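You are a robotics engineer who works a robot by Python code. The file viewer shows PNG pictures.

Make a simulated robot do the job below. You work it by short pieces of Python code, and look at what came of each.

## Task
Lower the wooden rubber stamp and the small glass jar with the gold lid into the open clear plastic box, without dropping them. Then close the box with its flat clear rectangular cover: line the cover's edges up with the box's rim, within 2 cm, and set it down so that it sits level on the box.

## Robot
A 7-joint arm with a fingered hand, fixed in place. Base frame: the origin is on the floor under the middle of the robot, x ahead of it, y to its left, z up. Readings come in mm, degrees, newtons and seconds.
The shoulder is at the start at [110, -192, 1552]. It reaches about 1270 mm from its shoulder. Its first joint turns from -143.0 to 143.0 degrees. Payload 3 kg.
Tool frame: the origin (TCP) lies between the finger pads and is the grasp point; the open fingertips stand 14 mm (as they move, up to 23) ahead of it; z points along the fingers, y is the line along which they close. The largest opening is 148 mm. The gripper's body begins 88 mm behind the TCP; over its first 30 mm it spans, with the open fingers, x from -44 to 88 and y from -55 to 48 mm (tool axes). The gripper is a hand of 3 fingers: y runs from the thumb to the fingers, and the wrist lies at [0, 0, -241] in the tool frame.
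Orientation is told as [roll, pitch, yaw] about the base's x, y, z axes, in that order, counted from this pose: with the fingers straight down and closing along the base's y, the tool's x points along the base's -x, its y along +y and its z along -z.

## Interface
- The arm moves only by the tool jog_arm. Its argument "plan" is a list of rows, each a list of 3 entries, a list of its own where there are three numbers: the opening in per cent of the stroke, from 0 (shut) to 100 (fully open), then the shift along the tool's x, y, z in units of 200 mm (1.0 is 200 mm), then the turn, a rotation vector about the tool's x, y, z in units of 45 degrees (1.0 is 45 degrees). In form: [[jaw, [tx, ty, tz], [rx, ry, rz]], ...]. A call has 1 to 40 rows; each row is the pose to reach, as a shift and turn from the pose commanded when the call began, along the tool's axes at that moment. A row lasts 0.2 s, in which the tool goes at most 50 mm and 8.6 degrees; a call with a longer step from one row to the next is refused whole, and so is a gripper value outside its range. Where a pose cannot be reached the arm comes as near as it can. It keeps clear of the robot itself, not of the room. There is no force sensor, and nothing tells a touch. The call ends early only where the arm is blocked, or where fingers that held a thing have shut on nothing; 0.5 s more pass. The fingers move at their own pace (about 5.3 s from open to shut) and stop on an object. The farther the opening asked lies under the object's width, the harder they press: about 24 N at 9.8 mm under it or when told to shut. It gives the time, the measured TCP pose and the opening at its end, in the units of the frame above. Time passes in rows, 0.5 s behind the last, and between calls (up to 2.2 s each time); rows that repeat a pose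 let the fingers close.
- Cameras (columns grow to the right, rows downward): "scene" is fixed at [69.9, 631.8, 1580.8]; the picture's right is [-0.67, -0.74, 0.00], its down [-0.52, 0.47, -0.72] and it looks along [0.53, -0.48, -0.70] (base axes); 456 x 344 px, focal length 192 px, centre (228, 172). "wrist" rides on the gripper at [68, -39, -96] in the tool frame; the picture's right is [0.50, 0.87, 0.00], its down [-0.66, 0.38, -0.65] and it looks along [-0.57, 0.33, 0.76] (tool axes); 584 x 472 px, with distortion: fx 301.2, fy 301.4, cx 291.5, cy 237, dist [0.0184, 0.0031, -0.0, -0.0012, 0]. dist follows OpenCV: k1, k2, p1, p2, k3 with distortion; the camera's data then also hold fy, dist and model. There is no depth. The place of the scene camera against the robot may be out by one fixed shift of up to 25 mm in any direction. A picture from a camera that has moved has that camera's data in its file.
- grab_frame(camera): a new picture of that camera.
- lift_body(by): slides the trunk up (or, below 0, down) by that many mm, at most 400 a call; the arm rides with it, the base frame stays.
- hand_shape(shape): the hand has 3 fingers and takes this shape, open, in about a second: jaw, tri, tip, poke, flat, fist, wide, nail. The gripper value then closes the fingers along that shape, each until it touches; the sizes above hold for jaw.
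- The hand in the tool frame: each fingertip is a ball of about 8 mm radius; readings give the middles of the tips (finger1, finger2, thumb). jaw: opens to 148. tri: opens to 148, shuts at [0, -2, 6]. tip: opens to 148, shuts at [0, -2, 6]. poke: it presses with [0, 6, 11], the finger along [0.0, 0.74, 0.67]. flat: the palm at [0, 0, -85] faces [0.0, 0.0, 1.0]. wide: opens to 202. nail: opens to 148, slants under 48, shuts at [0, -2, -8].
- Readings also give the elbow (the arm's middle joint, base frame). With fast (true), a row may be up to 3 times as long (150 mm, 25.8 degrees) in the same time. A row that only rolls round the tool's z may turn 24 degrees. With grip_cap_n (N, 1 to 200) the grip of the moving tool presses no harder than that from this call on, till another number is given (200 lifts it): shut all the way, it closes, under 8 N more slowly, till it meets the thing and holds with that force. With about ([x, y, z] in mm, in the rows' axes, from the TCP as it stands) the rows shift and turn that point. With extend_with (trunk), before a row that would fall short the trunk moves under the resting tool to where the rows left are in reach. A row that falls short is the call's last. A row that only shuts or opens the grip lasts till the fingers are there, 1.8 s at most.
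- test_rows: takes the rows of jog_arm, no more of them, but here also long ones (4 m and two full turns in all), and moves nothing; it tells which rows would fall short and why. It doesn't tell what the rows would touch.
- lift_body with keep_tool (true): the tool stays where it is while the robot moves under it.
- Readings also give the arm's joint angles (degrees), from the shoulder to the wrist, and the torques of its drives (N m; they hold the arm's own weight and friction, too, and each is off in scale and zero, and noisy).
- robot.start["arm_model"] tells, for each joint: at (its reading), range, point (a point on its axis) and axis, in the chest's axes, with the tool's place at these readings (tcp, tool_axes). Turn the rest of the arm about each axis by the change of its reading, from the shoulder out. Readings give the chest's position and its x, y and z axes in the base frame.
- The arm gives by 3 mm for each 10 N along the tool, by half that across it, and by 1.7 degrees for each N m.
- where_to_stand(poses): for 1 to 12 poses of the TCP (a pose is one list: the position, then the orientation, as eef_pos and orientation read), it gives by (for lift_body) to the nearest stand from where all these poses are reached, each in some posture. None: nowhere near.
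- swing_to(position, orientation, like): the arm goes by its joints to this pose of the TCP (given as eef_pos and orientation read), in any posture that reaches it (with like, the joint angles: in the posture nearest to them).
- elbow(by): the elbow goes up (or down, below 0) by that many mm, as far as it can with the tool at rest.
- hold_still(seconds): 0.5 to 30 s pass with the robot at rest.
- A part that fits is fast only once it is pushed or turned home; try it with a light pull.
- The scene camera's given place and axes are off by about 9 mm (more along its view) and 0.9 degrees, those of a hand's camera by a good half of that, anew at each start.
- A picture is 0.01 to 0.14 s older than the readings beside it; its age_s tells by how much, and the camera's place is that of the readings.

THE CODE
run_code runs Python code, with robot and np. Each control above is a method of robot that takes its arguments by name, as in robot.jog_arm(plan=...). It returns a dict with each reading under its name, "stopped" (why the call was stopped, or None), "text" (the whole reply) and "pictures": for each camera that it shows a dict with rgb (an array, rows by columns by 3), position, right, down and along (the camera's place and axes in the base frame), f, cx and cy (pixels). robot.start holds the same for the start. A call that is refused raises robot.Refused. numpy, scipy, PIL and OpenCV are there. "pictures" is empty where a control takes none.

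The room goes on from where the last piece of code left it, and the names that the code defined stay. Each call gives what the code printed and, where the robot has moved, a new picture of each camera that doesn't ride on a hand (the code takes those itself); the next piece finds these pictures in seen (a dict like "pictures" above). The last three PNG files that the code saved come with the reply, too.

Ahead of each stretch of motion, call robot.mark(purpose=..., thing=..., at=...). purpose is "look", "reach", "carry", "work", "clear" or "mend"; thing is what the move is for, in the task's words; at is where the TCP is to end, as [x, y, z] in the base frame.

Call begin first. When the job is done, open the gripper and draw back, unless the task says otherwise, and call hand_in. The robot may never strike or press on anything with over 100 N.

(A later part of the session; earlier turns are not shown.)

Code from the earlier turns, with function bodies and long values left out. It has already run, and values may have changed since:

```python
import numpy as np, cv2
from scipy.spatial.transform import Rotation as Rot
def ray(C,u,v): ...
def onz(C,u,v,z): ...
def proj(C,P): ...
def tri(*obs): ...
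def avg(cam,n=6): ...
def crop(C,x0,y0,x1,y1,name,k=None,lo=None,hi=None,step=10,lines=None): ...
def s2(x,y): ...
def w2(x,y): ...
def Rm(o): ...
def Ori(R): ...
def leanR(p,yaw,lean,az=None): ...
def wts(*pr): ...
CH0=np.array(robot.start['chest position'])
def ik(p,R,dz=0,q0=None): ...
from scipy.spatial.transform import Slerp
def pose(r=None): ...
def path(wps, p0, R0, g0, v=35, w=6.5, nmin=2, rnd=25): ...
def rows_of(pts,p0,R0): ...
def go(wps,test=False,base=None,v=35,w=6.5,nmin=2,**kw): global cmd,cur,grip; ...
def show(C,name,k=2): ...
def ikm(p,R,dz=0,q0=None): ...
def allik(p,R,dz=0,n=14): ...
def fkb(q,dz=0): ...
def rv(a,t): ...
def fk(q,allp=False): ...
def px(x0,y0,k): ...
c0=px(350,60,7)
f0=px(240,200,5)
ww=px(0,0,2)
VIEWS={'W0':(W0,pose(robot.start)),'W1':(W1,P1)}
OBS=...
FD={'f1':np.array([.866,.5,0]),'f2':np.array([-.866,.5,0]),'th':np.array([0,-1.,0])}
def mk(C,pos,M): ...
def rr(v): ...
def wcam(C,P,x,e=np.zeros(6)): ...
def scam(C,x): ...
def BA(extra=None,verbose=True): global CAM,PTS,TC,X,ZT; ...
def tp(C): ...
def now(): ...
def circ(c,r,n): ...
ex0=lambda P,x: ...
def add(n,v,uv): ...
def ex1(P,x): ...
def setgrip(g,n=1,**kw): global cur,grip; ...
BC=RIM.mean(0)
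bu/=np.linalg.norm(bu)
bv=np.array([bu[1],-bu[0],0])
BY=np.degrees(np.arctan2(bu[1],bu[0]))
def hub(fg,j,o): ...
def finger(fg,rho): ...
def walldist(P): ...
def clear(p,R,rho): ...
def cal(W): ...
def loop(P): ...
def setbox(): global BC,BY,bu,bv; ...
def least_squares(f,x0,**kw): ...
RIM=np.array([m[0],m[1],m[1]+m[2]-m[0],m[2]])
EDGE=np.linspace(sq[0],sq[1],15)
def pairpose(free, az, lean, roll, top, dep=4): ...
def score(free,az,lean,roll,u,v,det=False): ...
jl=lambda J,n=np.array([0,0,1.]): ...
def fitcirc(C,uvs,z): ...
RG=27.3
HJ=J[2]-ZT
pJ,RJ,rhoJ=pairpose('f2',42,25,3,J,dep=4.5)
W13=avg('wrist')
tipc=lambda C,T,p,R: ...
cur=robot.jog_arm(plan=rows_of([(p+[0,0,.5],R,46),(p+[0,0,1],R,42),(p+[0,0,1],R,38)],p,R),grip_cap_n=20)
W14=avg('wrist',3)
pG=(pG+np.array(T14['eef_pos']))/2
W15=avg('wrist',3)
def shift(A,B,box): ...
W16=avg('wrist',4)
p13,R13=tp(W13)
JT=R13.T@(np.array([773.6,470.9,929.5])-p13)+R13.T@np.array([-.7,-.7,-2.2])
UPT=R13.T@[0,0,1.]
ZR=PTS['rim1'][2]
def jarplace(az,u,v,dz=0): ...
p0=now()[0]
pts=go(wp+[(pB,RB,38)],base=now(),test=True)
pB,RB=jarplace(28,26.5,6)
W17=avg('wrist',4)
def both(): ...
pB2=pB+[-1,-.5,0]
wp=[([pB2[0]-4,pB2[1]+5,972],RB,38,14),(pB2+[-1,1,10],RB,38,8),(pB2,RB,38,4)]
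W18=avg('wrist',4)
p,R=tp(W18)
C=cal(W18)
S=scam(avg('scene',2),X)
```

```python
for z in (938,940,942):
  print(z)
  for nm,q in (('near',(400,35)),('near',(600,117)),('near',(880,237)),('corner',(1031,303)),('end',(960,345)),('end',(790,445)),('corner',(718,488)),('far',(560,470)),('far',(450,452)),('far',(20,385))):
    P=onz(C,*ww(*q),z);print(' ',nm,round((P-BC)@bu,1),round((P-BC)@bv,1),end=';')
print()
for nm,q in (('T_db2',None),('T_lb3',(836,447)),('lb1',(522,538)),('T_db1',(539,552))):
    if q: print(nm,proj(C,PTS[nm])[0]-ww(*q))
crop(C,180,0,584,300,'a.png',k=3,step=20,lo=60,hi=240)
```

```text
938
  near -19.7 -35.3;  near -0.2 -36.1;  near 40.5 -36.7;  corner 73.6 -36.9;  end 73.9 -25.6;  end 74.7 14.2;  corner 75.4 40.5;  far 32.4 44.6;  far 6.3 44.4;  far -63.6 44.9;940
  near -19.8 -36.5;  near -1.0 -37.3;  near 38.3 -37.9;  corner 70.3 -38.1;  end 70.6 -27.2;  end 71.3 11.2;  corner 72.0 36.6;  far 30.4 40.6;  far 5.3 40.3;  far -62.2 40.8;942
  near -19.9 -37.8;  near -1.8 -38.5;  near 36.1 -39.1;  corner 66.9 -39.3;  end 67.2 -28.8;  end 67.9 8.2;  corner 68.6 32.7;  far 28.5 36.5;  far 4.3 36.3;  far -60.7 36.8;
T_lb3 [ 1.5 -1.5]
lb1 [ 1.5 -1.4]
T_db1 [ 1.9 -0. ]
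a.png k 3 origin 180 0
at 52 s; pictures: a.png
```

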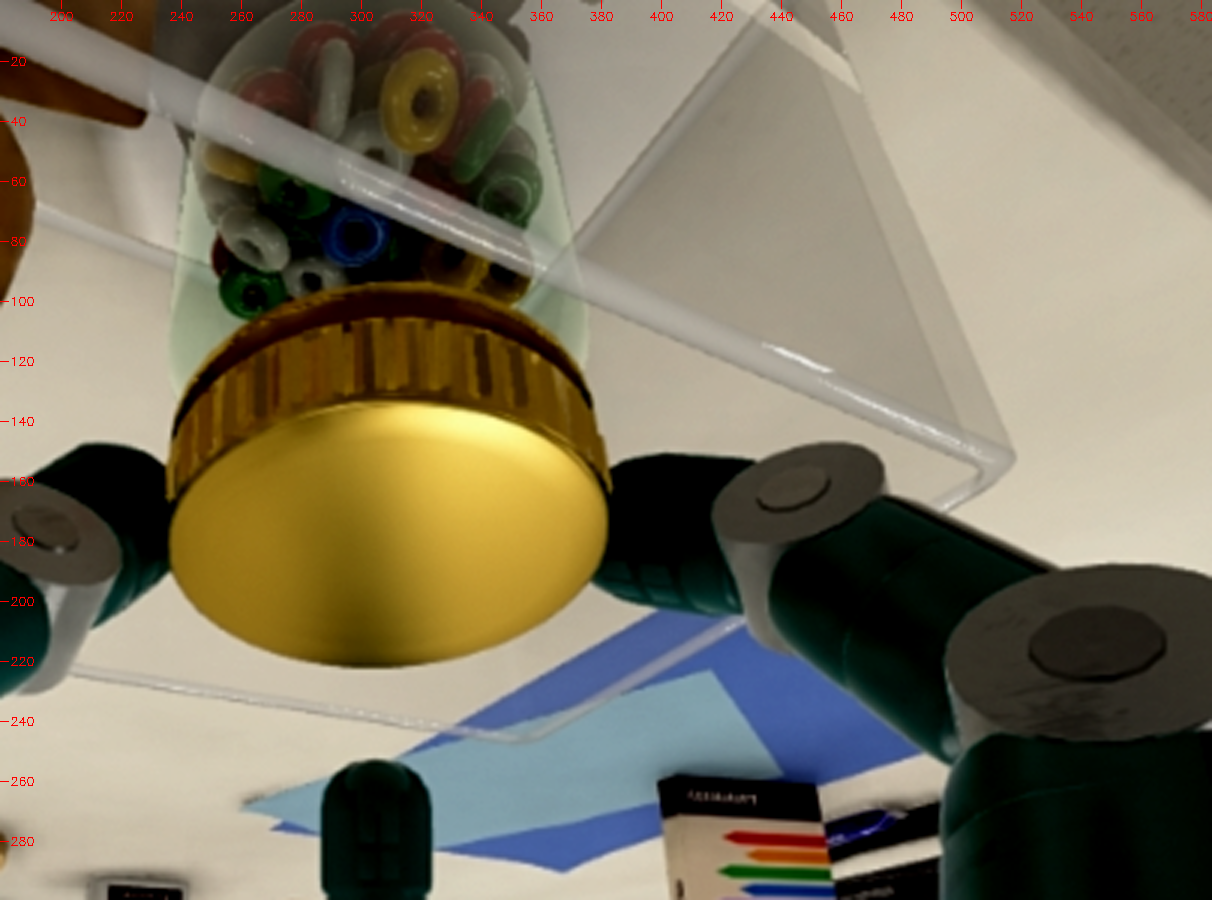

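```python
p,R=both()
go([(p+[.5,-1.5,-3],R,38,2)],base=(p,R))
_=avg('wrist',1);W19=avg('wrist',4);p,R=tp(W19);print(p,shift(W18,W19,(250,100,370,160)),shift(W18,W19,(420,90,540,170)))
crop(W19,180,0,584,300,'a.png',k=3,step=20,lo=60,hi=240)
```

```text
2 rows
t: 52.8
eef_pos: [582.4, 496.3, 942.1]
orientation: [16.0, -20.2, -5.4]
gripper_width: 57.0
shape: jaw
fingertips: [[30.0, 19.4, 7.3], [-28.5, 15.7, 4.7], [0.2, -37.4, 6.1]]
joint angles: [-25.4, 19.6, -29.9, 15.3, -45.3, -34.9, -34.6]
joint torques: [0.84, 14.97, -5.03, 2.07, -0.35, -0.63, -0.02]
elbow: [338.8, 229.1, 1102.1]
joints allow a turn about the tool's z of: [210.0, -140.0]
trunk travel left (down, up): [-490.0, 400.0]
chest position: [1.4, 0.7, 1286.0]
chest axes: [[1.0, 0.0, -0.0012], [0.0, 1.0, -0.0004], [0.0012, 0.0004, 1.0]]
[583.8 494.2 941. ] [1.5 4.6] [0.6 0.9]
a.png k 3 origin 180 0
at 53 s; pictures: scene, a.png
```

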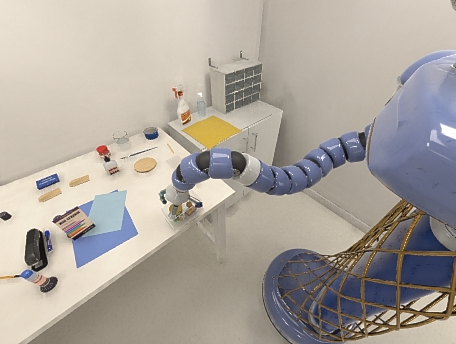

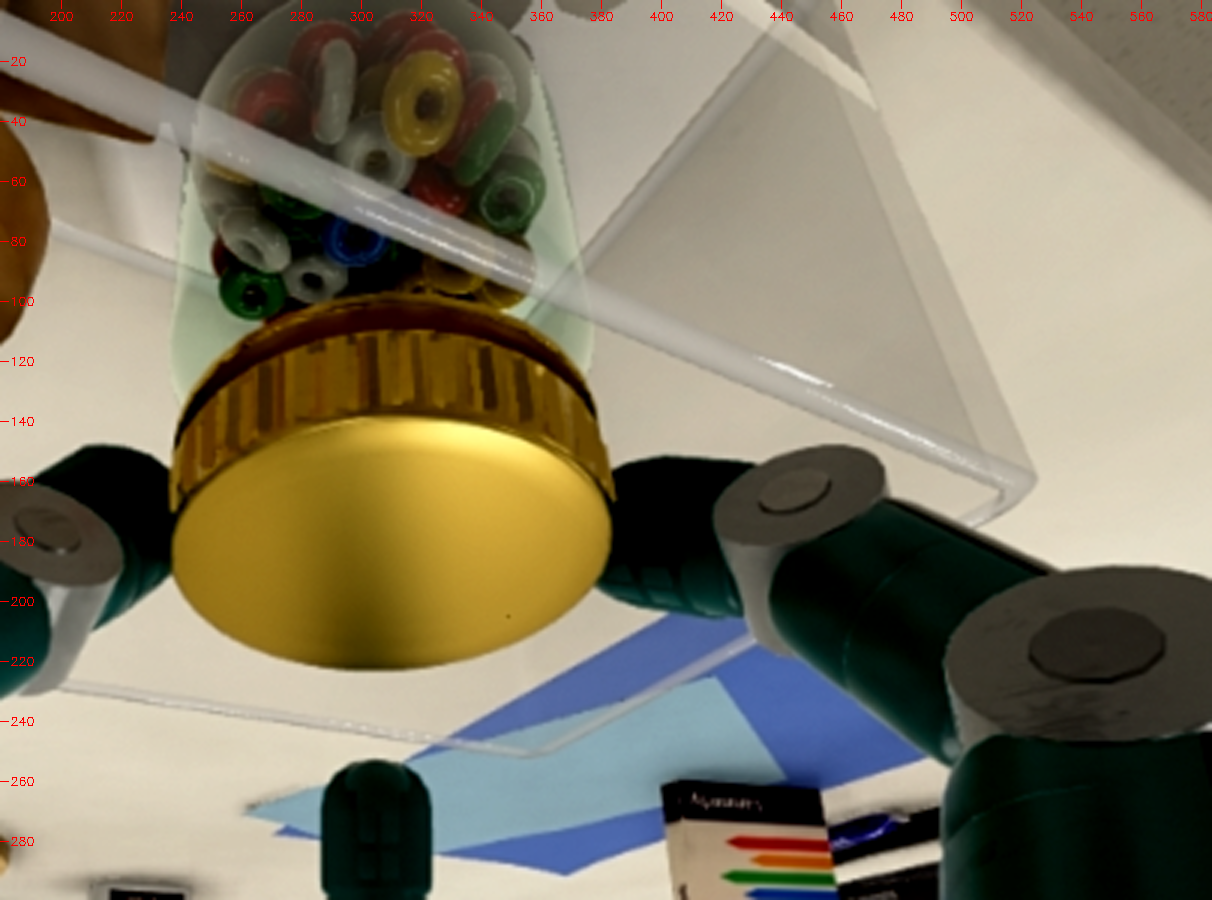

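```python
robot.mark(purpose='clear',thing='small glass jar with the gold lid',at=[585,485,1000])
p,R=both()
pts=[(p+[0,0,.5],R,41),(p+[0,-.5,1],R,44.5),(p+[0,-1,1.5],R,44.5)]+path([(p+[-1,-1.5,16],R,47,5),(p+[2,-8,58],R,56,16)],p+[0,-1,1.5],R,44.5)
rows=rows_of(pts,p,R);print(robot.test_rows(plan=rows)['text'])
cur=robot.jog_arm(plan=rows);grip=56;print(cur['text'])
_=avg('wrist',1);W20=avg('wrist',4);C=cal(W20)
crop(C,0,0,584,472,'a.png',k=2,step=50,lines=[loop(RIM)])
S=scam(avg('scene',2),X);crop(S,130,150,220,240,'b.png',k=12,lines=[loop(RIM)])
```

```text
every row is in reach
fingertips at the last pose, as now bent (base frame): [[559.0, 510.0, 988.0], [613.0, 501.0, 1008.0], [587.0, 452.0, 984.0]]
t: 55.9
eef_pos: [585.1, 487.3, 999.6]
orientation: [16.0, -20.2, -5.4]
gripper_width: 81.4
shape: jaw
fingertips: [[41.9, 24.1, 6.3], [-41.9, 23.7, 5.7], [-0.3, -49.0, 6.5]]
joint angles: [-24.6, 21.2, -30.6, 15.9, -44.2, -37.0, -35.2]
joint torques: [0.46, 16.56, -5.29, 3.11, -0.27, 0.53, -0.03]
elbow: [345.9, 230.1, 1138.7]
joints allow a turn about the tool's z of: [210.0, -140.0]
trunk travel left (down, up): [-490.0, 400.0]
chest position: [1.5, 0.7, 1286.0]
chest axes: [[1.0, 0.0, -0.0013], [0.0, 1.0, -0.0004], [0.0013, 0.0004, 1.0]]
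a.png k 2 origin 0 0
b.png k 12 origin 130 150
at 56 s; pictures: scene, a.png, b.png
```

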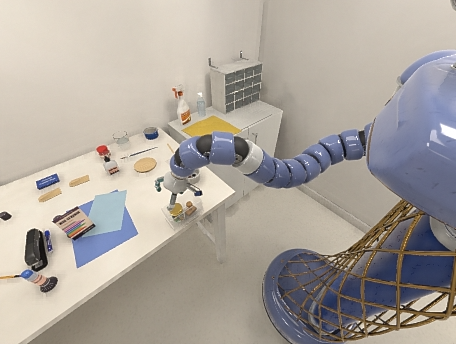

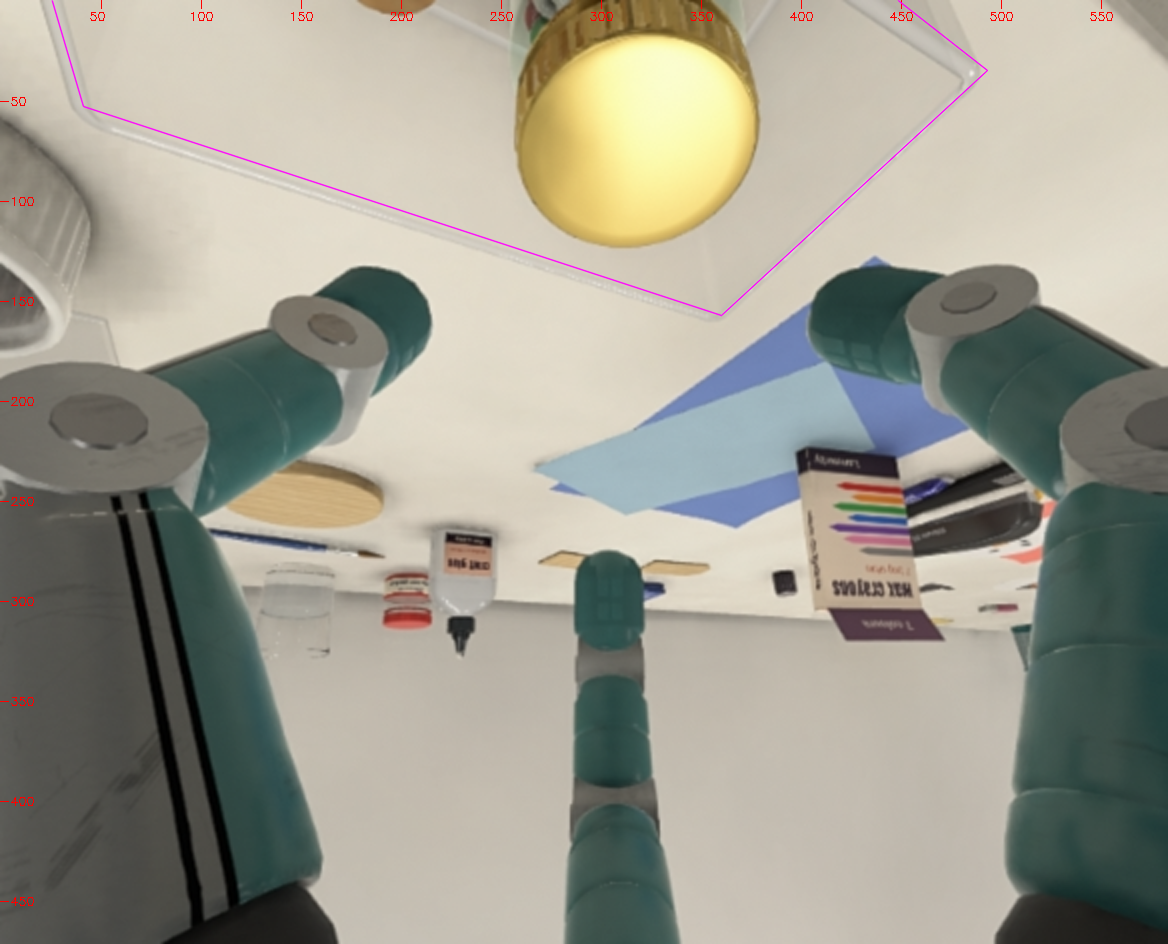

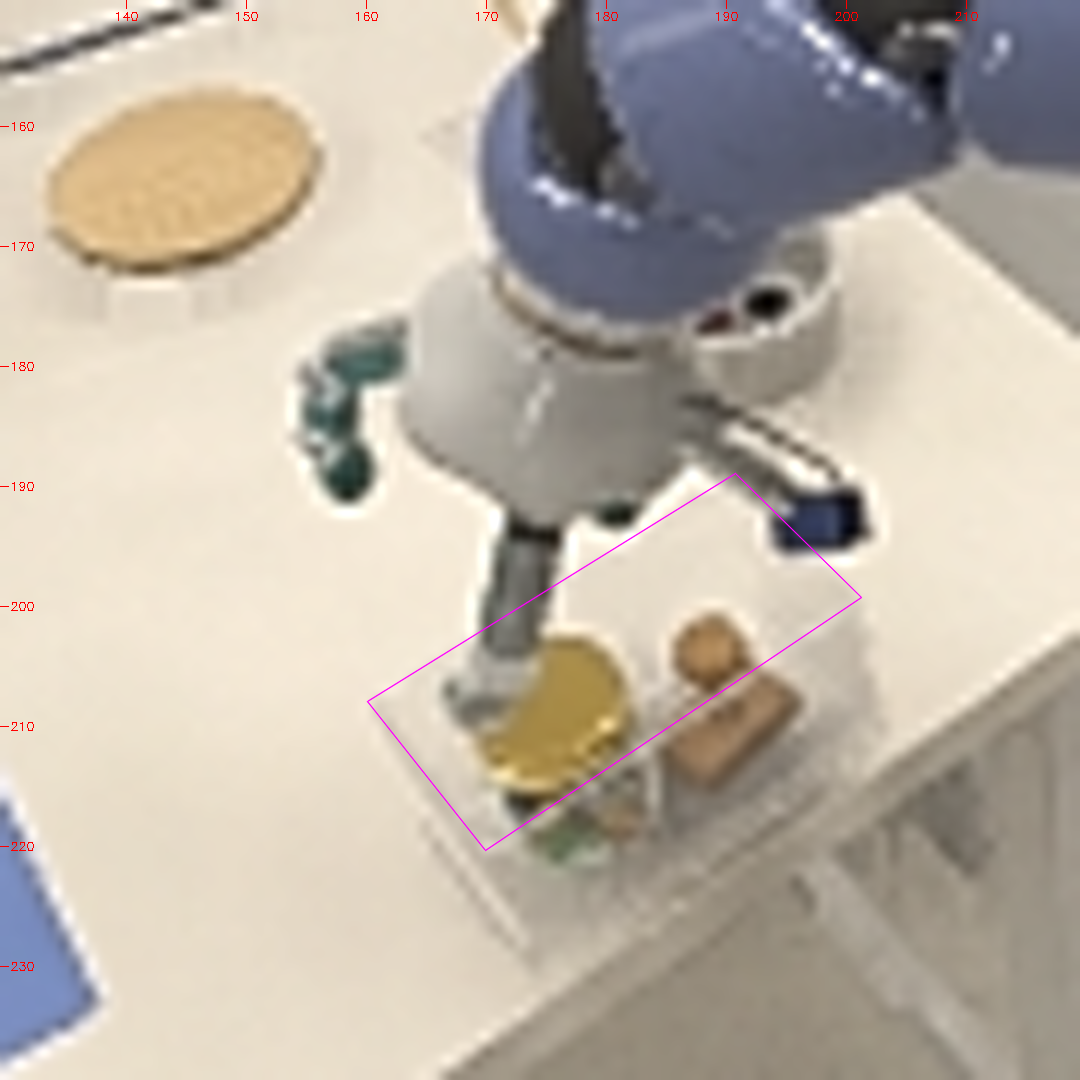

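```python
m=np.array([onz(C,*ww(*p),ZR) for p in [(77,119),(980,73),(720,322)]]);print(m,m-RIM[[0,2,3]])
bw=[c0(*p) for p in [(440,160),(330,190),(230,265),(165,370),(148,470),(180,565),(260,620),(360,628),(470,590),(570,490),(618,350),(590,240),(520,178)]]
b2_=[ww(*p) for p in [(137,130),(160,60),(230,20),(320,35),(400,110),(445,210),(425,280),(370,322),(300,326),(220,288),(160,215)]]
for z in (890,895,900,905): print(fitcirc(CAM['W0'],bw,z),fitcirc(CAM['W2'],b2_,z))
COV=np.array([onz(CAM['W0'],*p,z) for p,z in [((347.2,131.8),860.5),((385.8,156.8),861.5),((333.2,219.5),862),((297.6,201.5),862)]]);print(COV,COV.mean(0))
CC=COV.mean(0)
def covpose(c,az,lean,half=46.5):
    d=np.array([np.cos(np.radians(az)),np.sin(np.radians(az)),0]);R=rr(np.array([d[1],-d[0],0])*lean)@Rm([0,0,az-30]);rho=half/.866
    return np.array(c)-R@(-FD['f2']*rho/2+[0,0,6]),R
DZ=cur['chest position'][2]-CH0[2]
for lean in (16,18,20,22,24):
    p,R=covpose([CC[0],CC[1],ZT+6],0,lean);q,e=ik(p,R,DZ,[-25,28,-10,5,0,-28,-20]);print(lean,p,q,round(e,1),'cam',p+R@TC['position'],[round(ik(p,R,d,[-25,28,-10,5,0,-28,-20])[1],1) for d in (-230,-280)])
    for h in (0,40):
        p,R=covpose(BC+[0,0,6+h],BY,lean);print('   box',ikm(p,R,DZ,[-25,28,-20,5,20,-28,-90]))
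```

```text
[[607.5 386.1 940. ]
 [524.  535.4 940. ]
 [603.7 538.8 940. ]] [[ 3.6 -1.5  0. ]
 [ 0.9 -0.5  0. ]
 [ 2.6  1.7  0. ]]
(array([733.4, 317.5, 890. ]), np.float64(45.9), np.float64(0.35)) (array([735.4, 313.1, 890. ]), np.float64(47.7), np.float64(0.96))
(array([732.8, 315. , 895. ]), np.float64(45.4), np.float64(0.34)) (array([733.2, 311.6, 895. ]), np.float64(46.6), np.float64(0.94))
(array([732.2, 312.5, 900. ]), np.float64(44.8), np.float64(0.34)) (array([730.9, 310.1, 900. ]), np.float64(45.5), np.float64(0.92))
(array([731.5, 310.1, 905. ]), np.float64(44.3), np.float64(0.34)) (array([728.6, 308.6, 905. ]), np.float64(44.4), np.float64(0.9))
[[795.6 270.5 860.5]
 [797.1 350.2 861.5]
 [946.4 350.7 862. ]
 [945.2 270.1 862. ]] [871.1 310.4 861.5]
16 [895.2 310.4 877.1] [-35.4  30.5  -0.4   0.2  -9.5 -25.9 -23.1] 14.0 cam [797.1 304.4 946.5] [np.float64(11.7), np.float64(11.6)]
   box (array([ -6.1,  27.5, -31.7,   7.2,  -0.6, -33.5, -82.8]), np.float64(0.04463419231549457))
   box (array([ -6.2,  29.5, -31.2,   7. ,   4.8, -34.1, -81.1]), np.float64(0.03730241609959879))
18 [894.7 310.4 878. ] [-35.8  30.5  -0.5   0.2 -10.9 -25.5 -22.3] 8.1 cam [794.3 304.4 943.9] [np.float64(5.7), np.float64(5.6)]
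   box (array([ -6.5,  25.4, -32. ,   9.3,  -5.6, -34.7, -85.1]), np.float64(0.05053552433112862))
   box (array([ -4.9,  28.2, -32.2,   8. ,   2.2, -34.4, -81.9]), np.float64(0.047886075810082876))
20 [894.2 310.4 878.8] [-36.2  30.4  -0.5   0.1 -12.3 -25.2 -21.4] 2.3 cam [791.5 304.4 941.2] [np.float64(0.0), np.float64(0.0)]
   box (array([ -9.2,  23.2, -31.4,  11.9, -10.9, -36.1, -88.8]), np.float64(0.046791361934334336))
   box (array([ -4.9,  26.4, -32.7,   9.7,  -2.2, -35.2, -83.8]), np.float64(0.05622809707245097))
22 [893.7 310.4 879.6] [-27.2  29.3  -7.1   1.8 -15.1 -26.2 -17.9] 0.0 cam [788.9 304.4 938.4] [np.float64(0.0), np.float64(0.0)]
   box (array([-11.7,  21.6, -30.8,  13.8, -14. , -37. , -91.8]), np.float64(0.0416440580934055))
   box (array([ -7.3,  24.2, -32.3,  12.1,  -7.5, -36.6, -87. ]), np.float64(0.05535695198815634))
24 [893.2 310.4 880.3] [-27.   27.2  -7.7   5.1 -18.1 -28.  -19.2] 0.0 cam [786.3 304.4 935.4] [np.float64(0.0), np.float64(0.0)]
   box (array([-13.6,  20.5, -30.2,  15.3, -15.7, -37.5, -94.3]), np.float64(0.03788943672712005))
   box (array([-10. ,  22.6, -31.6,  14.1, -11.2, -37.6, -90.1]), np.float64(0.04991445549755931))
at 56 s; pictures: none, as the robot has not moved
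```

```python
LEAN=22.5
pC,RC=covpose([CC[0],CC[1],ZT+7],0,LEAN)
robot.mark(purpose='reach',thing='flat clear rectangular cover',at=[float(x) for x in pC.round()])
p0,R0=both();Rh=Slerp([0,1],Rot.from_matrix([R0,RC]))
wp=[([720,400,1005],Rh(.5).as_matrix(),64),(pC+[-18,8,85],RC,71),(pC+[0,0,32],RC,72,18)]
go(wp+[(pC-[0,0,5],RC,72)],base=(p0,R0),test=True);
```

```text
16 rows every row is in reach
fingertips at the last pose, as now bent (base frame): [[873.0, 352.0, 860.0], [940.0, 310.0, 888.0], [873.0, 267.0, 860.0]]
at 56 s; pictures: scene
```

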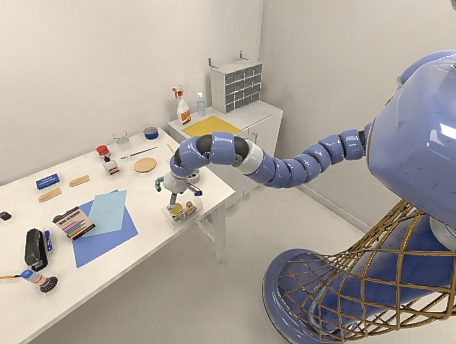

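```python
go(wp,base=(p0,R0))
_=avg('wrist',1);W21=avg('wrist',12);T21=cur;p,R=tp(W21);C=cal(W21);print(p,Ori(R))
crop(C,0,0,584,472,'a.png',k=2,step=50,lines=[loop(COV)]+tipc(C,cur,p,R))
crop(C,130,0,490,260,'b.png',k=4,lo=120,hi=235,step=20)
```

```text
15 rows
t: 59.4
eef_pos: [894.0, 310.3, 912.8]
orientation: [11.5, -19.5, -32.1]
gripper_width: 104.4
shape: jaw
fingertips: [[52.1, 30.1, 6.2], [-51.3, 30.2, 5.4], [-0.3, -61.6, 6.1]]
joint angles: [-21.1, 30.8, -11.4, 0.8, -15.1, -26.4, -15.1]
joint torques: [0.52, 24.54, 0.07, 5.09, -0.65, 0.35, -0.01]
elbow: [583.4, 139.0, 1209.3]
joints allow a turn about the tool's z of: [190.0, -150.0]
trunk travel left (down, up): [-490.0, 400.0]
chest position: [2.7, -0.5, 1287.2]
chest axes: [[1.0, 0.0, -0.0021], [0.0, 1.0, -0.0001], [0.0021, 0.0001, 1.0]]
[894.5 308.7 911.5] [ 11.5 -19.3 -32.1]
a.png k 2 origin 0 0
b.png k 4 origin 130 0
at 59 s; pictures: scene, a.png, b.png
```

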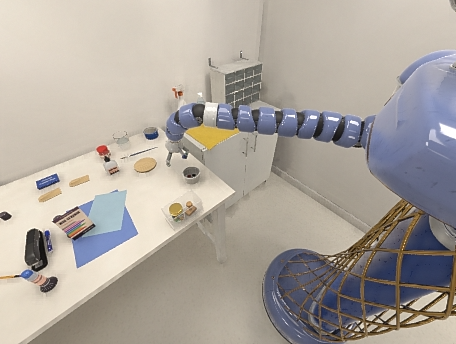

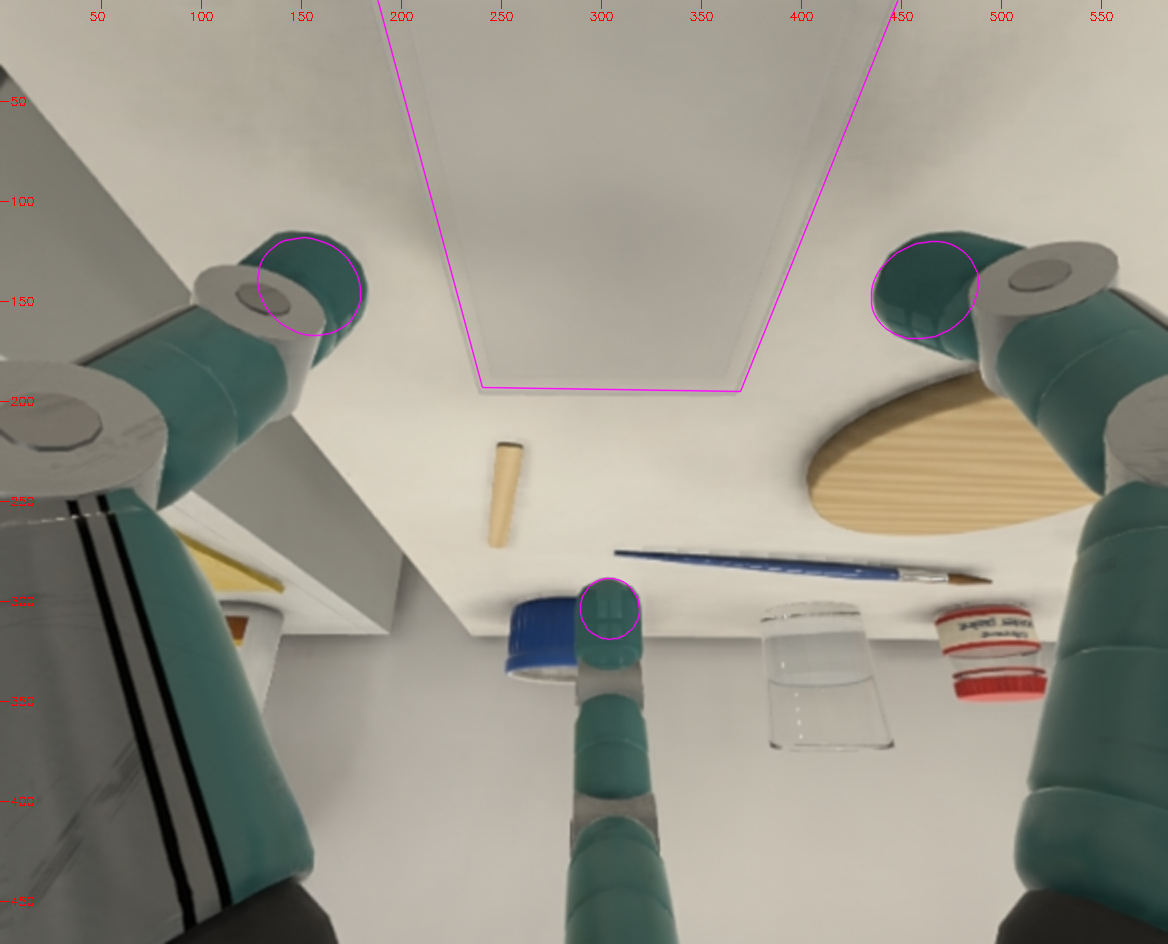

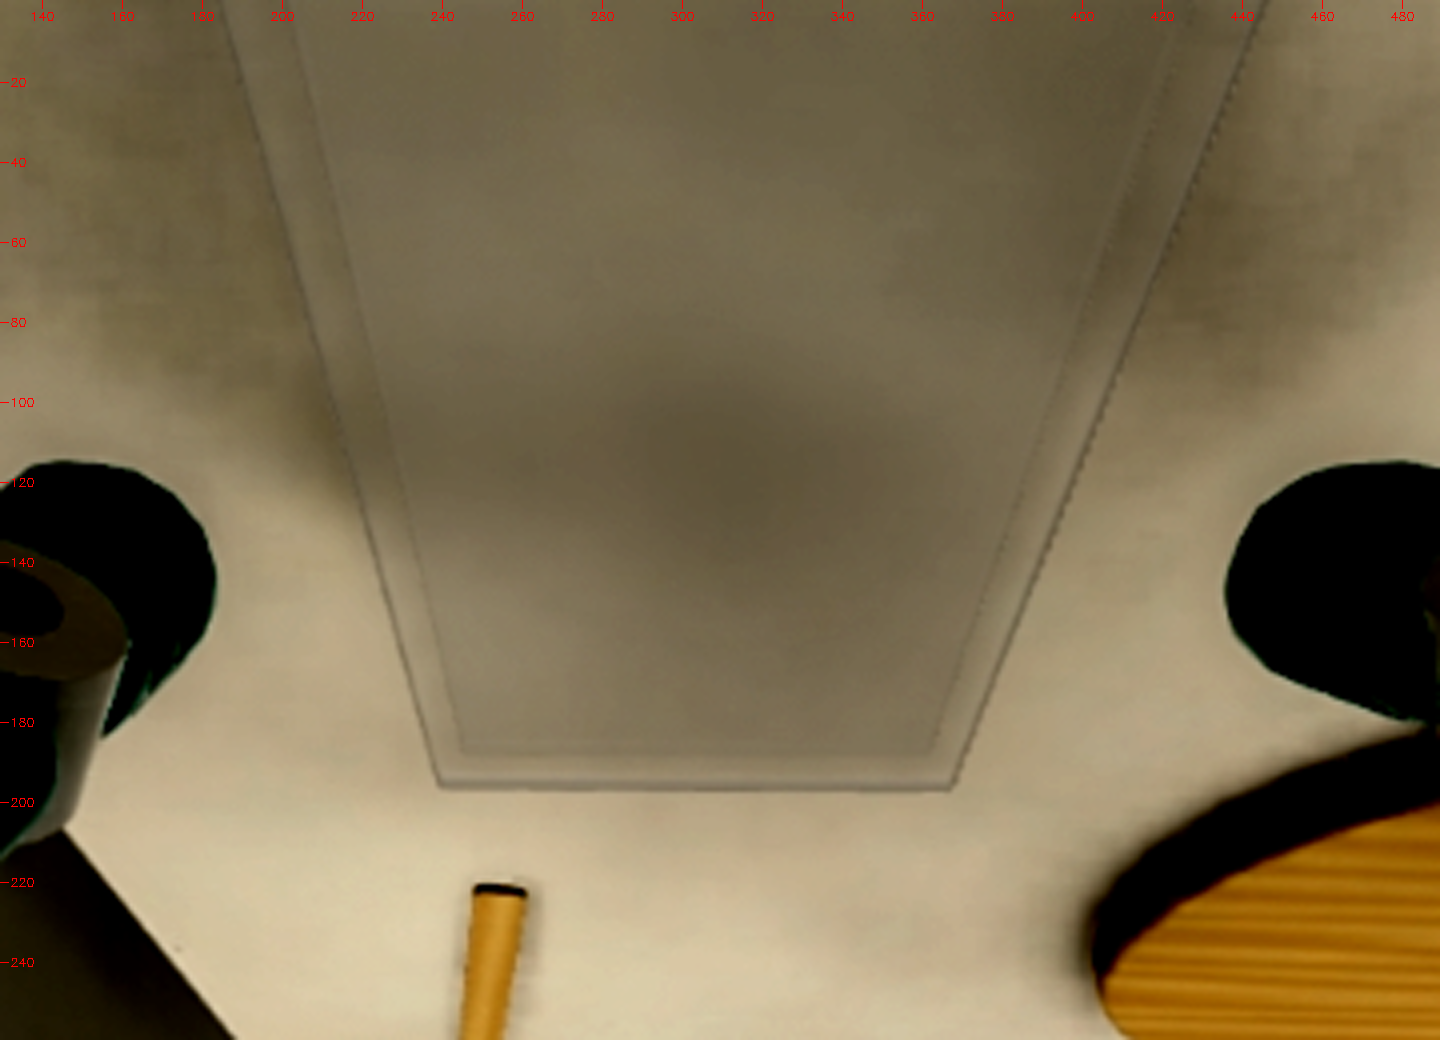

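```python
b21=px(130,0,4);VIEWS['W21']=(W21,both())
add('covD','W21',b21(440,788));add('covC','W21',b21(953,791));add('stick','W21',b21(501,888));add('brush','W21',ww(614,552));add('T_corner','W21',ww(471,635))
add('stick2','W21',ww(497,546));add('stick2','W0',f0(77,249));add('btip','W21',ww(993,581));add('btip','W0',f0(565,521))
BA(extra=ex1,verbose=False)
for n in ('lid','rim1','covA','covC','covD','stick','stick2','brush','btip','T_corner'):print(n,PTS[n],{v:round(float(np.linalg.norm(proj(CAM[v],PTS[n])[0]-o)),1) for v,o in OBS[n].items()})
print(X[15:15+6*len(VIEWS)].reshape(-1,6)[-1])
C=CAM['W21'];zc=(PTS['covC'][2]+PTS['covD'][2])/2
print('outer',np.array([onz(C,*b21(*q),zc) for q in [(220,0),(440,788),(953,791),(1270,0)]]))
for d in (2,3,4,5,6): print('inner',d,np.array([onz(C,*b21(*q),zc-d)[:2] for q in [(292,0),(462,755),(930,757),(1182,0)]]).round(1).tolist())
```

```text
cost 60.7 162 wrist [-5.5 -4.2  2.   0.1 -0.3  0. ] [0.3 0.3 1.2 0.1 0.1 0.1] scene [ 4.6 -2.1  3.7  0.1 -0.4  0.9] ZT 859.1 1.6 hw [8.6 9.8]
W0 81.8 [ 77.8 -15.9  65.5 -47.8] 22.3 34.2
W1t 35.2 [ 41.8 -14.9  59.1 -44.3] 22.1 34.1
W1f 35.2 [ 48.6 -11.1  57.9 -43.9] 21.8 34.0
W4t 25.7 [ 35.3 -13.7  54.1 -42.1] 22.0 34.1
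W4f 25.9 [ 41.9  -9.2  53.2 -41.4] 22.1 34.2
lid [771.2 471.3 928.2] {'W0': 0.3, 'W1': 0.6, 'S': 0.8, 'W12': 0.2, 'W2': 0.1}
rim1 [599.7 386.9 940.7] {'W0': 0.5, 'W2': 0.6, 'W3': 0.1, 'S': 0.3, 'W6': 0.3, 'W7': 0.4, 'W8': 0.2}
covA [795.3 269.7 862. ] {'W0': 0.4, 'W1': 0.4, 'W2': 0.4}
covC [946.2 350.3 863.9] {'W0': 0.1, 'S': 0.4, 'W21': 0.0}
covD [944.9 270.2 864.5] {'W0': 0.4, 'W1': 0.1, 'S': 0.5, 'W21': 0.2}
stick [985.5 274.7 859.4] {'W0': 0.0, 'W1': 0.5, 'S': 0.2, 'W21': 0.3}
stick2 [1096.1  255.3  860.5] {'W21': 0.0, 'W0': 0.0}
brush [1106.9  318.7  859.6] {'W0': 0.2, 'W1': 0.3, 'S': 0.1, 'W21': 0.1}
btip [1137.6  543.5  865.2] {'W21': 0.1, 'W0': 0.2}
T_corner [1332.6  201.4  859.4] {'W0': 0.5, 'S': 0.2, 'W21': 0.3}
[-0.3 -0.1 -0.5  0.   0.1  0. ]
outer [[839.5 270.3 864.2]
 [945.5 270.1 864.2]
 [945.7 350.1 864.2]
 [839.6 350.1 864.2]]
inner 2 [[840.4, 275.3], [939.6, 274.2], [939.5, 345.5], [840.5, 344.2]]
inner 3 [[840.9, 275.0], [941.0, 274.0], [940.9, 345.8], [840.9, 344.6]]
inner 4 [[841.4, 274.8], [942.4, 273.7], [942.3, 346.2], [841.4, 345.0]]
inner 5 [[841.9, 274.5], [943.8, 273.4], [943.7, 346.6], [841.9, 345.4]]
inner 6 [[842.4, 274.2], [945.2, 273.1], [945.1, 347.0], [842.4, 345.7]]
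at 59 s; pictures: none, as the robot has not moved
```

```python
CC=np.array([870.5,310.2,864.2]);COV=CC+np.array([[-75,-40,0],[-75,40,0],[75,40,0],[75,-40,0]])
pC,RC=covpose([CC[0],CC[1],866.8],0,LEAN);print(pC)
go([(pC+[0,0,8],RC,70,9),(pC,RC,70,3)],base=both())
_=avg('wrist',1);W22=avg('wrist',8);T22=cur;p,R=both();C=wcam(W22,(p,R),X);print(p,Ori(R),[(p+R@t).round(1).tolist() for t in np.array(cur['fingertips'])])
crop(C,80,20,540,300,'a.png',k=3,step=20,lines=[loop(COV)]+tipc(C,cur,p,R))
```

```text
[893.  310.2 882.6]
8 rows
t: 61.3
eef_pos: [891.1, 309.2, 885.6]
orientation: [11.8, -19.1, -32.1]
gripper_width: 103.2
shape: jaw
fingertips: [[51.5, 30.9, 6.7], [-51.1, 28.2, 5.7], [-0.2, -58.1, 6.1]]
joint angles: [-21.2, 30.1, -11.2, 0.7, -15.4, -25.6, -14.8]
joint torques: [1.16, 2.85, 1.13, -9.5, -0.46, -2.45, -0.08]
elbow: [581.4, 138.6, 1188.9]
joints allow a turn about the tool's z of: [190.0, -150.0]
trunk travel left (down, up): [-490.0, 400.0]
chest position: [2.5, -1.2, 1286.7]
chest axes: [[1.0, 0.0001, -0.0013], [-0.0001, 1.0, 0.0001], [0.0013, -0.0001, 1.0]]
[891.4 309.3 885.6] [ 11.8 -19.  -32.1] [[867.0, 361.9, 868.6], [947.6, 308.0, 902.4], [867.0, 258.9, 868.7]]
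a.png k 3 origin 80 20
at 61 s; pictures: scene, a.png
```

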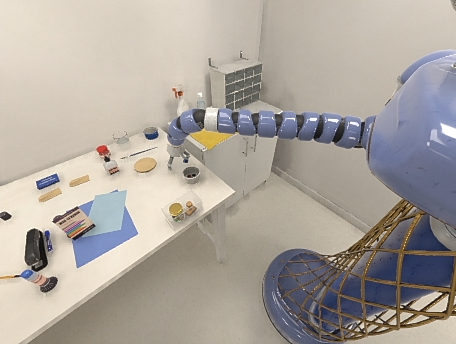

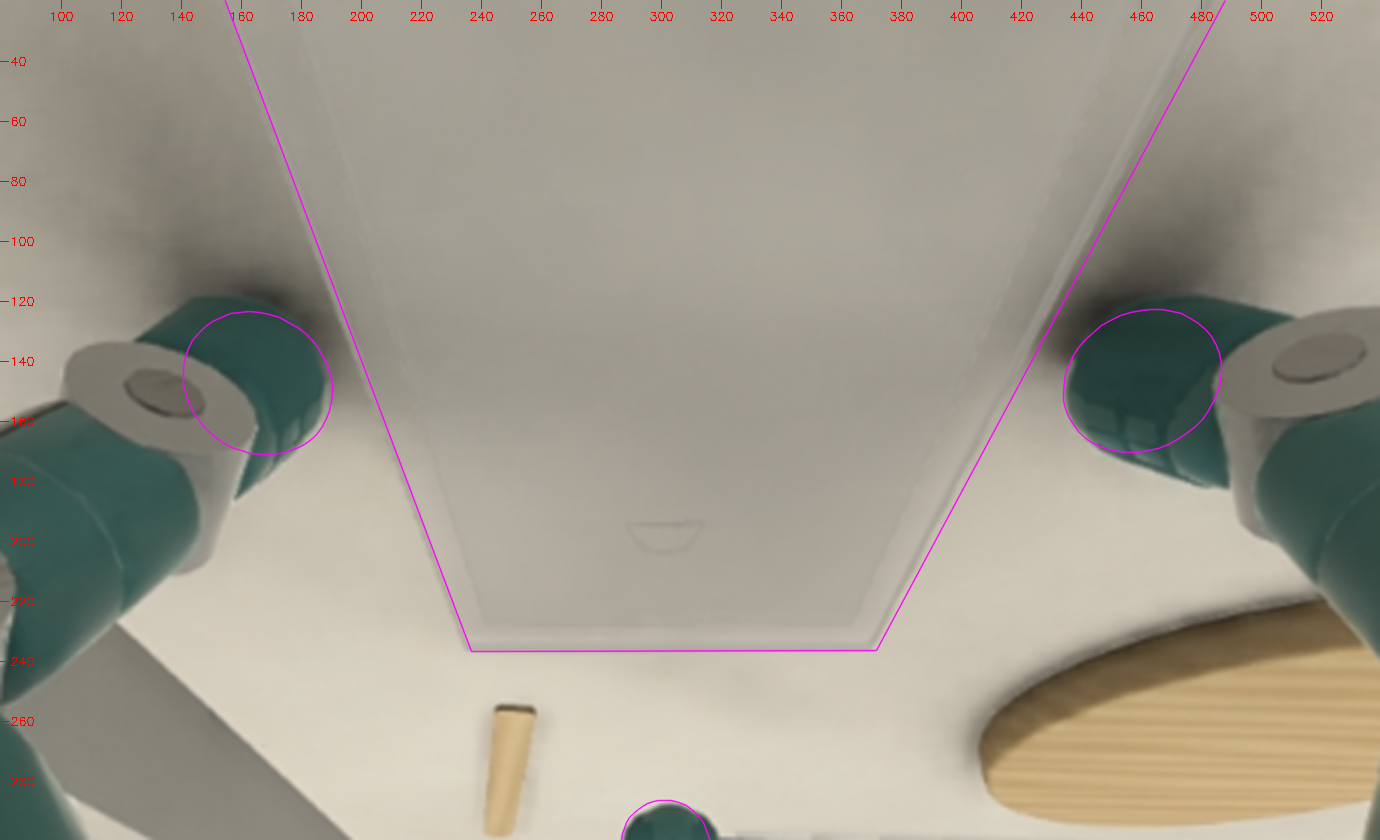

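```python
setgrip(57,grip_cap_n=15)
_=avg('wrist',1);W23=avg('wrist',8);T23=cur;p,R=both();C=wcam(W23,(p,R),X);print(p,Ori(R),[(p+R@t).round(1).tolist() for t in np.array(cur['fingertips'])])
crop(C,80,20,540,300,'a.png',k=3,step=20,lines=[loop(COV)]+tipc(C,cur,p,R))
crop(C,80,20,540,300,'b.png',k=3,step=20,lo=40,hi=220)
```

```text
t: 63.0
eef_pos: [891.6, 308.4, 884.7]
orientation: [11.6, -19.4, -32.2]
gripper_width: 81.4
shape: jaw
fingertips: [[36.4, 26.0, 5.2], [-40.2, 23.7, 6.3], [-0.5, -52.2, 4.9]]
joint angles: [-21.3, 30.1, -11.2, 0.7, -15.8, -25.6, -14.6]
joint torques: [-0.93, 7.92, -1.34, -8.05, 0.18, -1.57, -0.08]
elbow: [583.4, 138.5, 1186.8]
joints allow a turn about the tool's z of: [190.0, -150.0]
trunk travel left (down, up): [-490.0, 400.0]
chest position: [2.4, -0.6, 1286.7]
chest axes: [[1.0, 0.0, -0.0017], [0.0, 1.0, 0.0002], [0.0017, -0.0002, 1.0]]
[891.6 308.1 884.8] [ 11.6 -19.3 -32.2] [[876.6, 348.8, 872.9], [937.1, 308.3, 896.7], [869.5, 262.7, 870.5]]
a.png k 3 origin 80 20
b.png k 3 origin 80 20
at 63 s; pictures: scene, a.png, b.png
```

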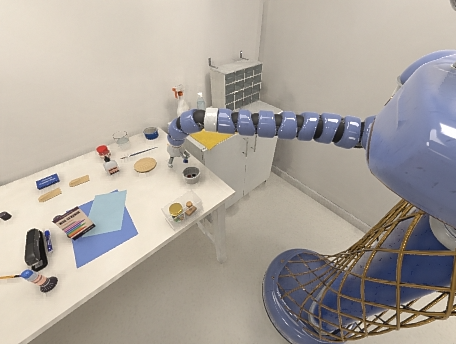

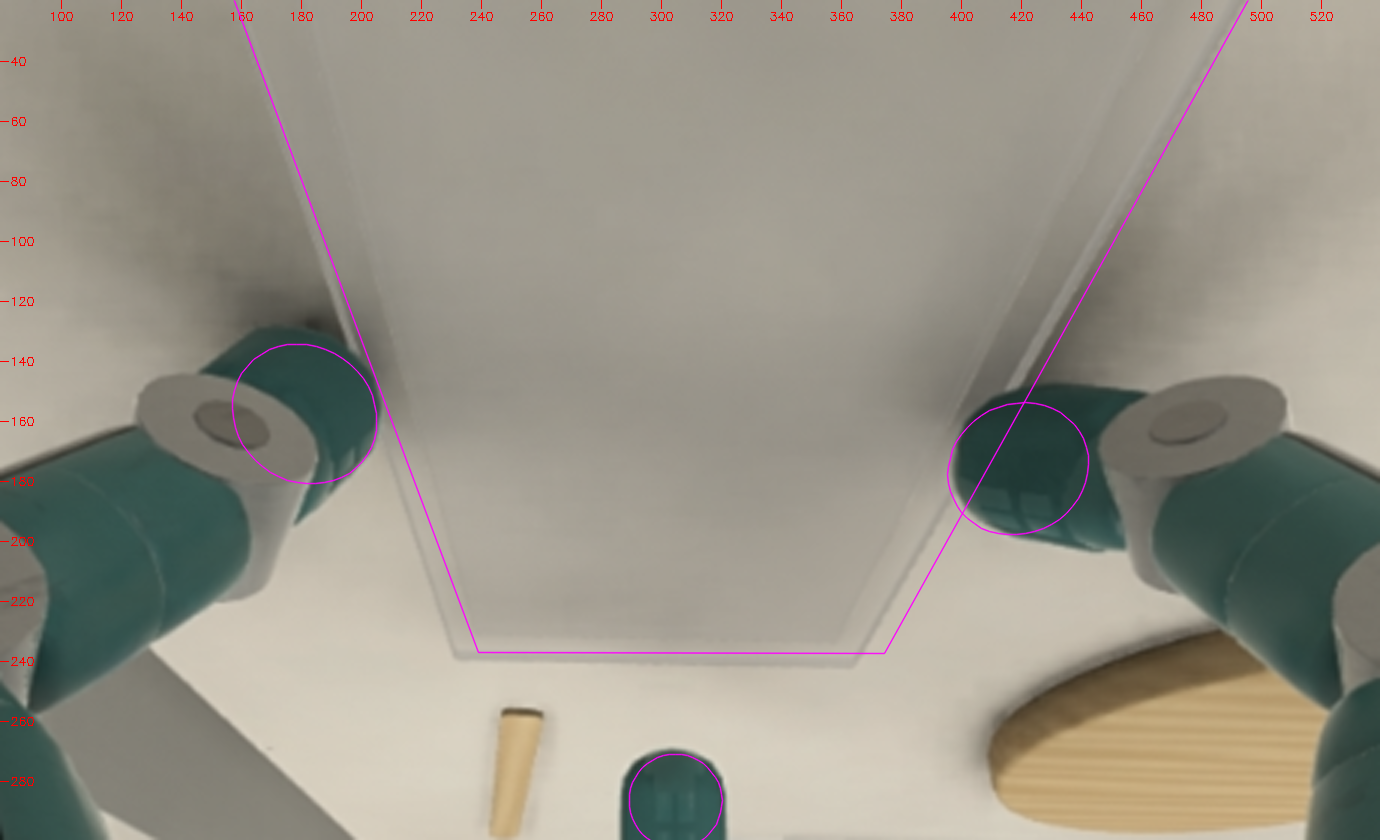

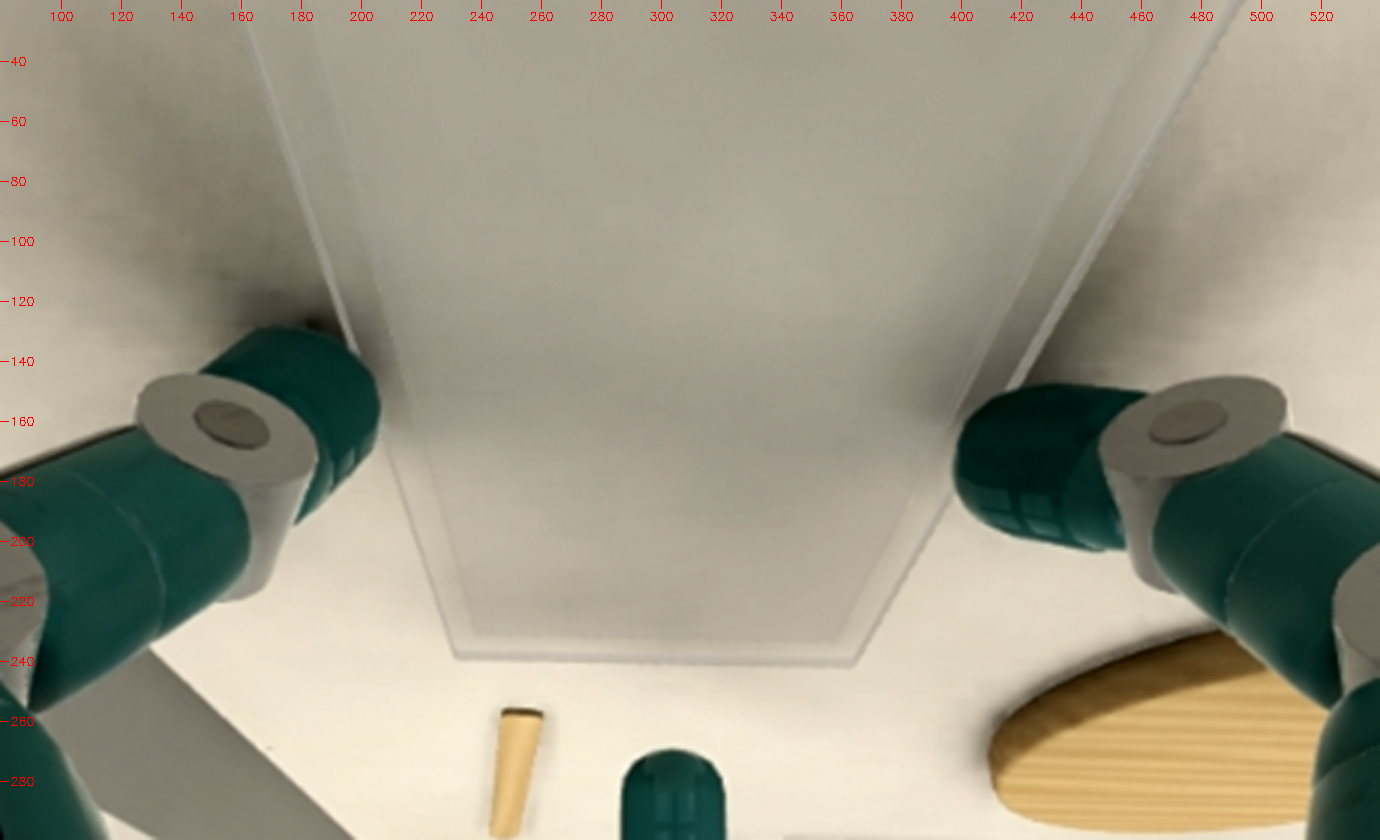

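```python
a23=px(80,20,3)
def covfit(C,pts,z=864.5):
    # pts: left near, left far corner, right far corner, right near
    P=np.array([onz(C,*q,z) for q in pts]);d=(P[1]-P[0])+(P[2]-P[3]);d/=np.linalg.norm(d);n=np.array([-d[1],d[0],0])
    c=(P[1]+P[2])/2-75*d;return c,round(np.degrees(np.arctan2(d[1],d[0])),1),round((P[3]-P[0])@n,1),round((P[2]-P[1])@n,1)
for z in (863.5,864.5,865.5):
    print(covfit(C,[a23(*q) for q in [(236,0),(456,659),(856,666),(1243,0)]],z))
p22=(tp(W22)[0]+np.array(T22['eef_pos']))/2;C22=wcam(W22,(p22,tp(W22)[1]),X)
for z in (863.5,864.5,865.5):
    print(covfit(C22,[a23(*q) for q in [(218,0),(468,649),(870,649),(1212,0)]],z))
print(hub('th','D',a23(232,424)),hub('f1','D',a23(1188,421)),hub('th','D',a23(165,392)),hub('f1','D',a23(1319,357)))
crop(W21,270,275,340,350,'a.png',k=12,lo=0,hi=170)
crop(W22,100,100,220,200,'b.png',k=8,lo=0,hi=170)
crop(W22,410,100,530,200,'c.png',k=8,lo=0,hi=170)
```

```text
(array([876.4, 308.4, 863.5]), np.float64(-2.2), np.float64(80.9), np.float64(81.3))
(array([874.3, 308.4, 864.5]), np.float64(-2.2), np.float64(79.8), np.float64(80.3))
(array([872.2, 308.4, 865.5]), np.float64(-2.2), np.float64(78.8), np.float64(79.3))
(array([871.1, 309.5, 863.5]), np.float64(0.0), np.float64(81.0), np.float64(79.8))
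(array([869.1, 309.5, 864.5]), np.float64(0.0), np.float64(80.0), np.float64(78.8))
(array([867.1, 309.4, 865.5]), np.float64(0.0), np.float64(79.0), np.float64(77.9))
(np.float64(55.9), np.float64(-16.4)) (np.float64(57.0), np.float64(-16.4)) (np.float64(61.9), np.float64(-16.2)) (np.float64(68.2), np.float64(-15.4))
a.png k 12 origin 270 275
b.png k 8 origin 100 100
c.png k 8 origin 410 100
at 63 s; pictures: a.png, b.png, c.png
```

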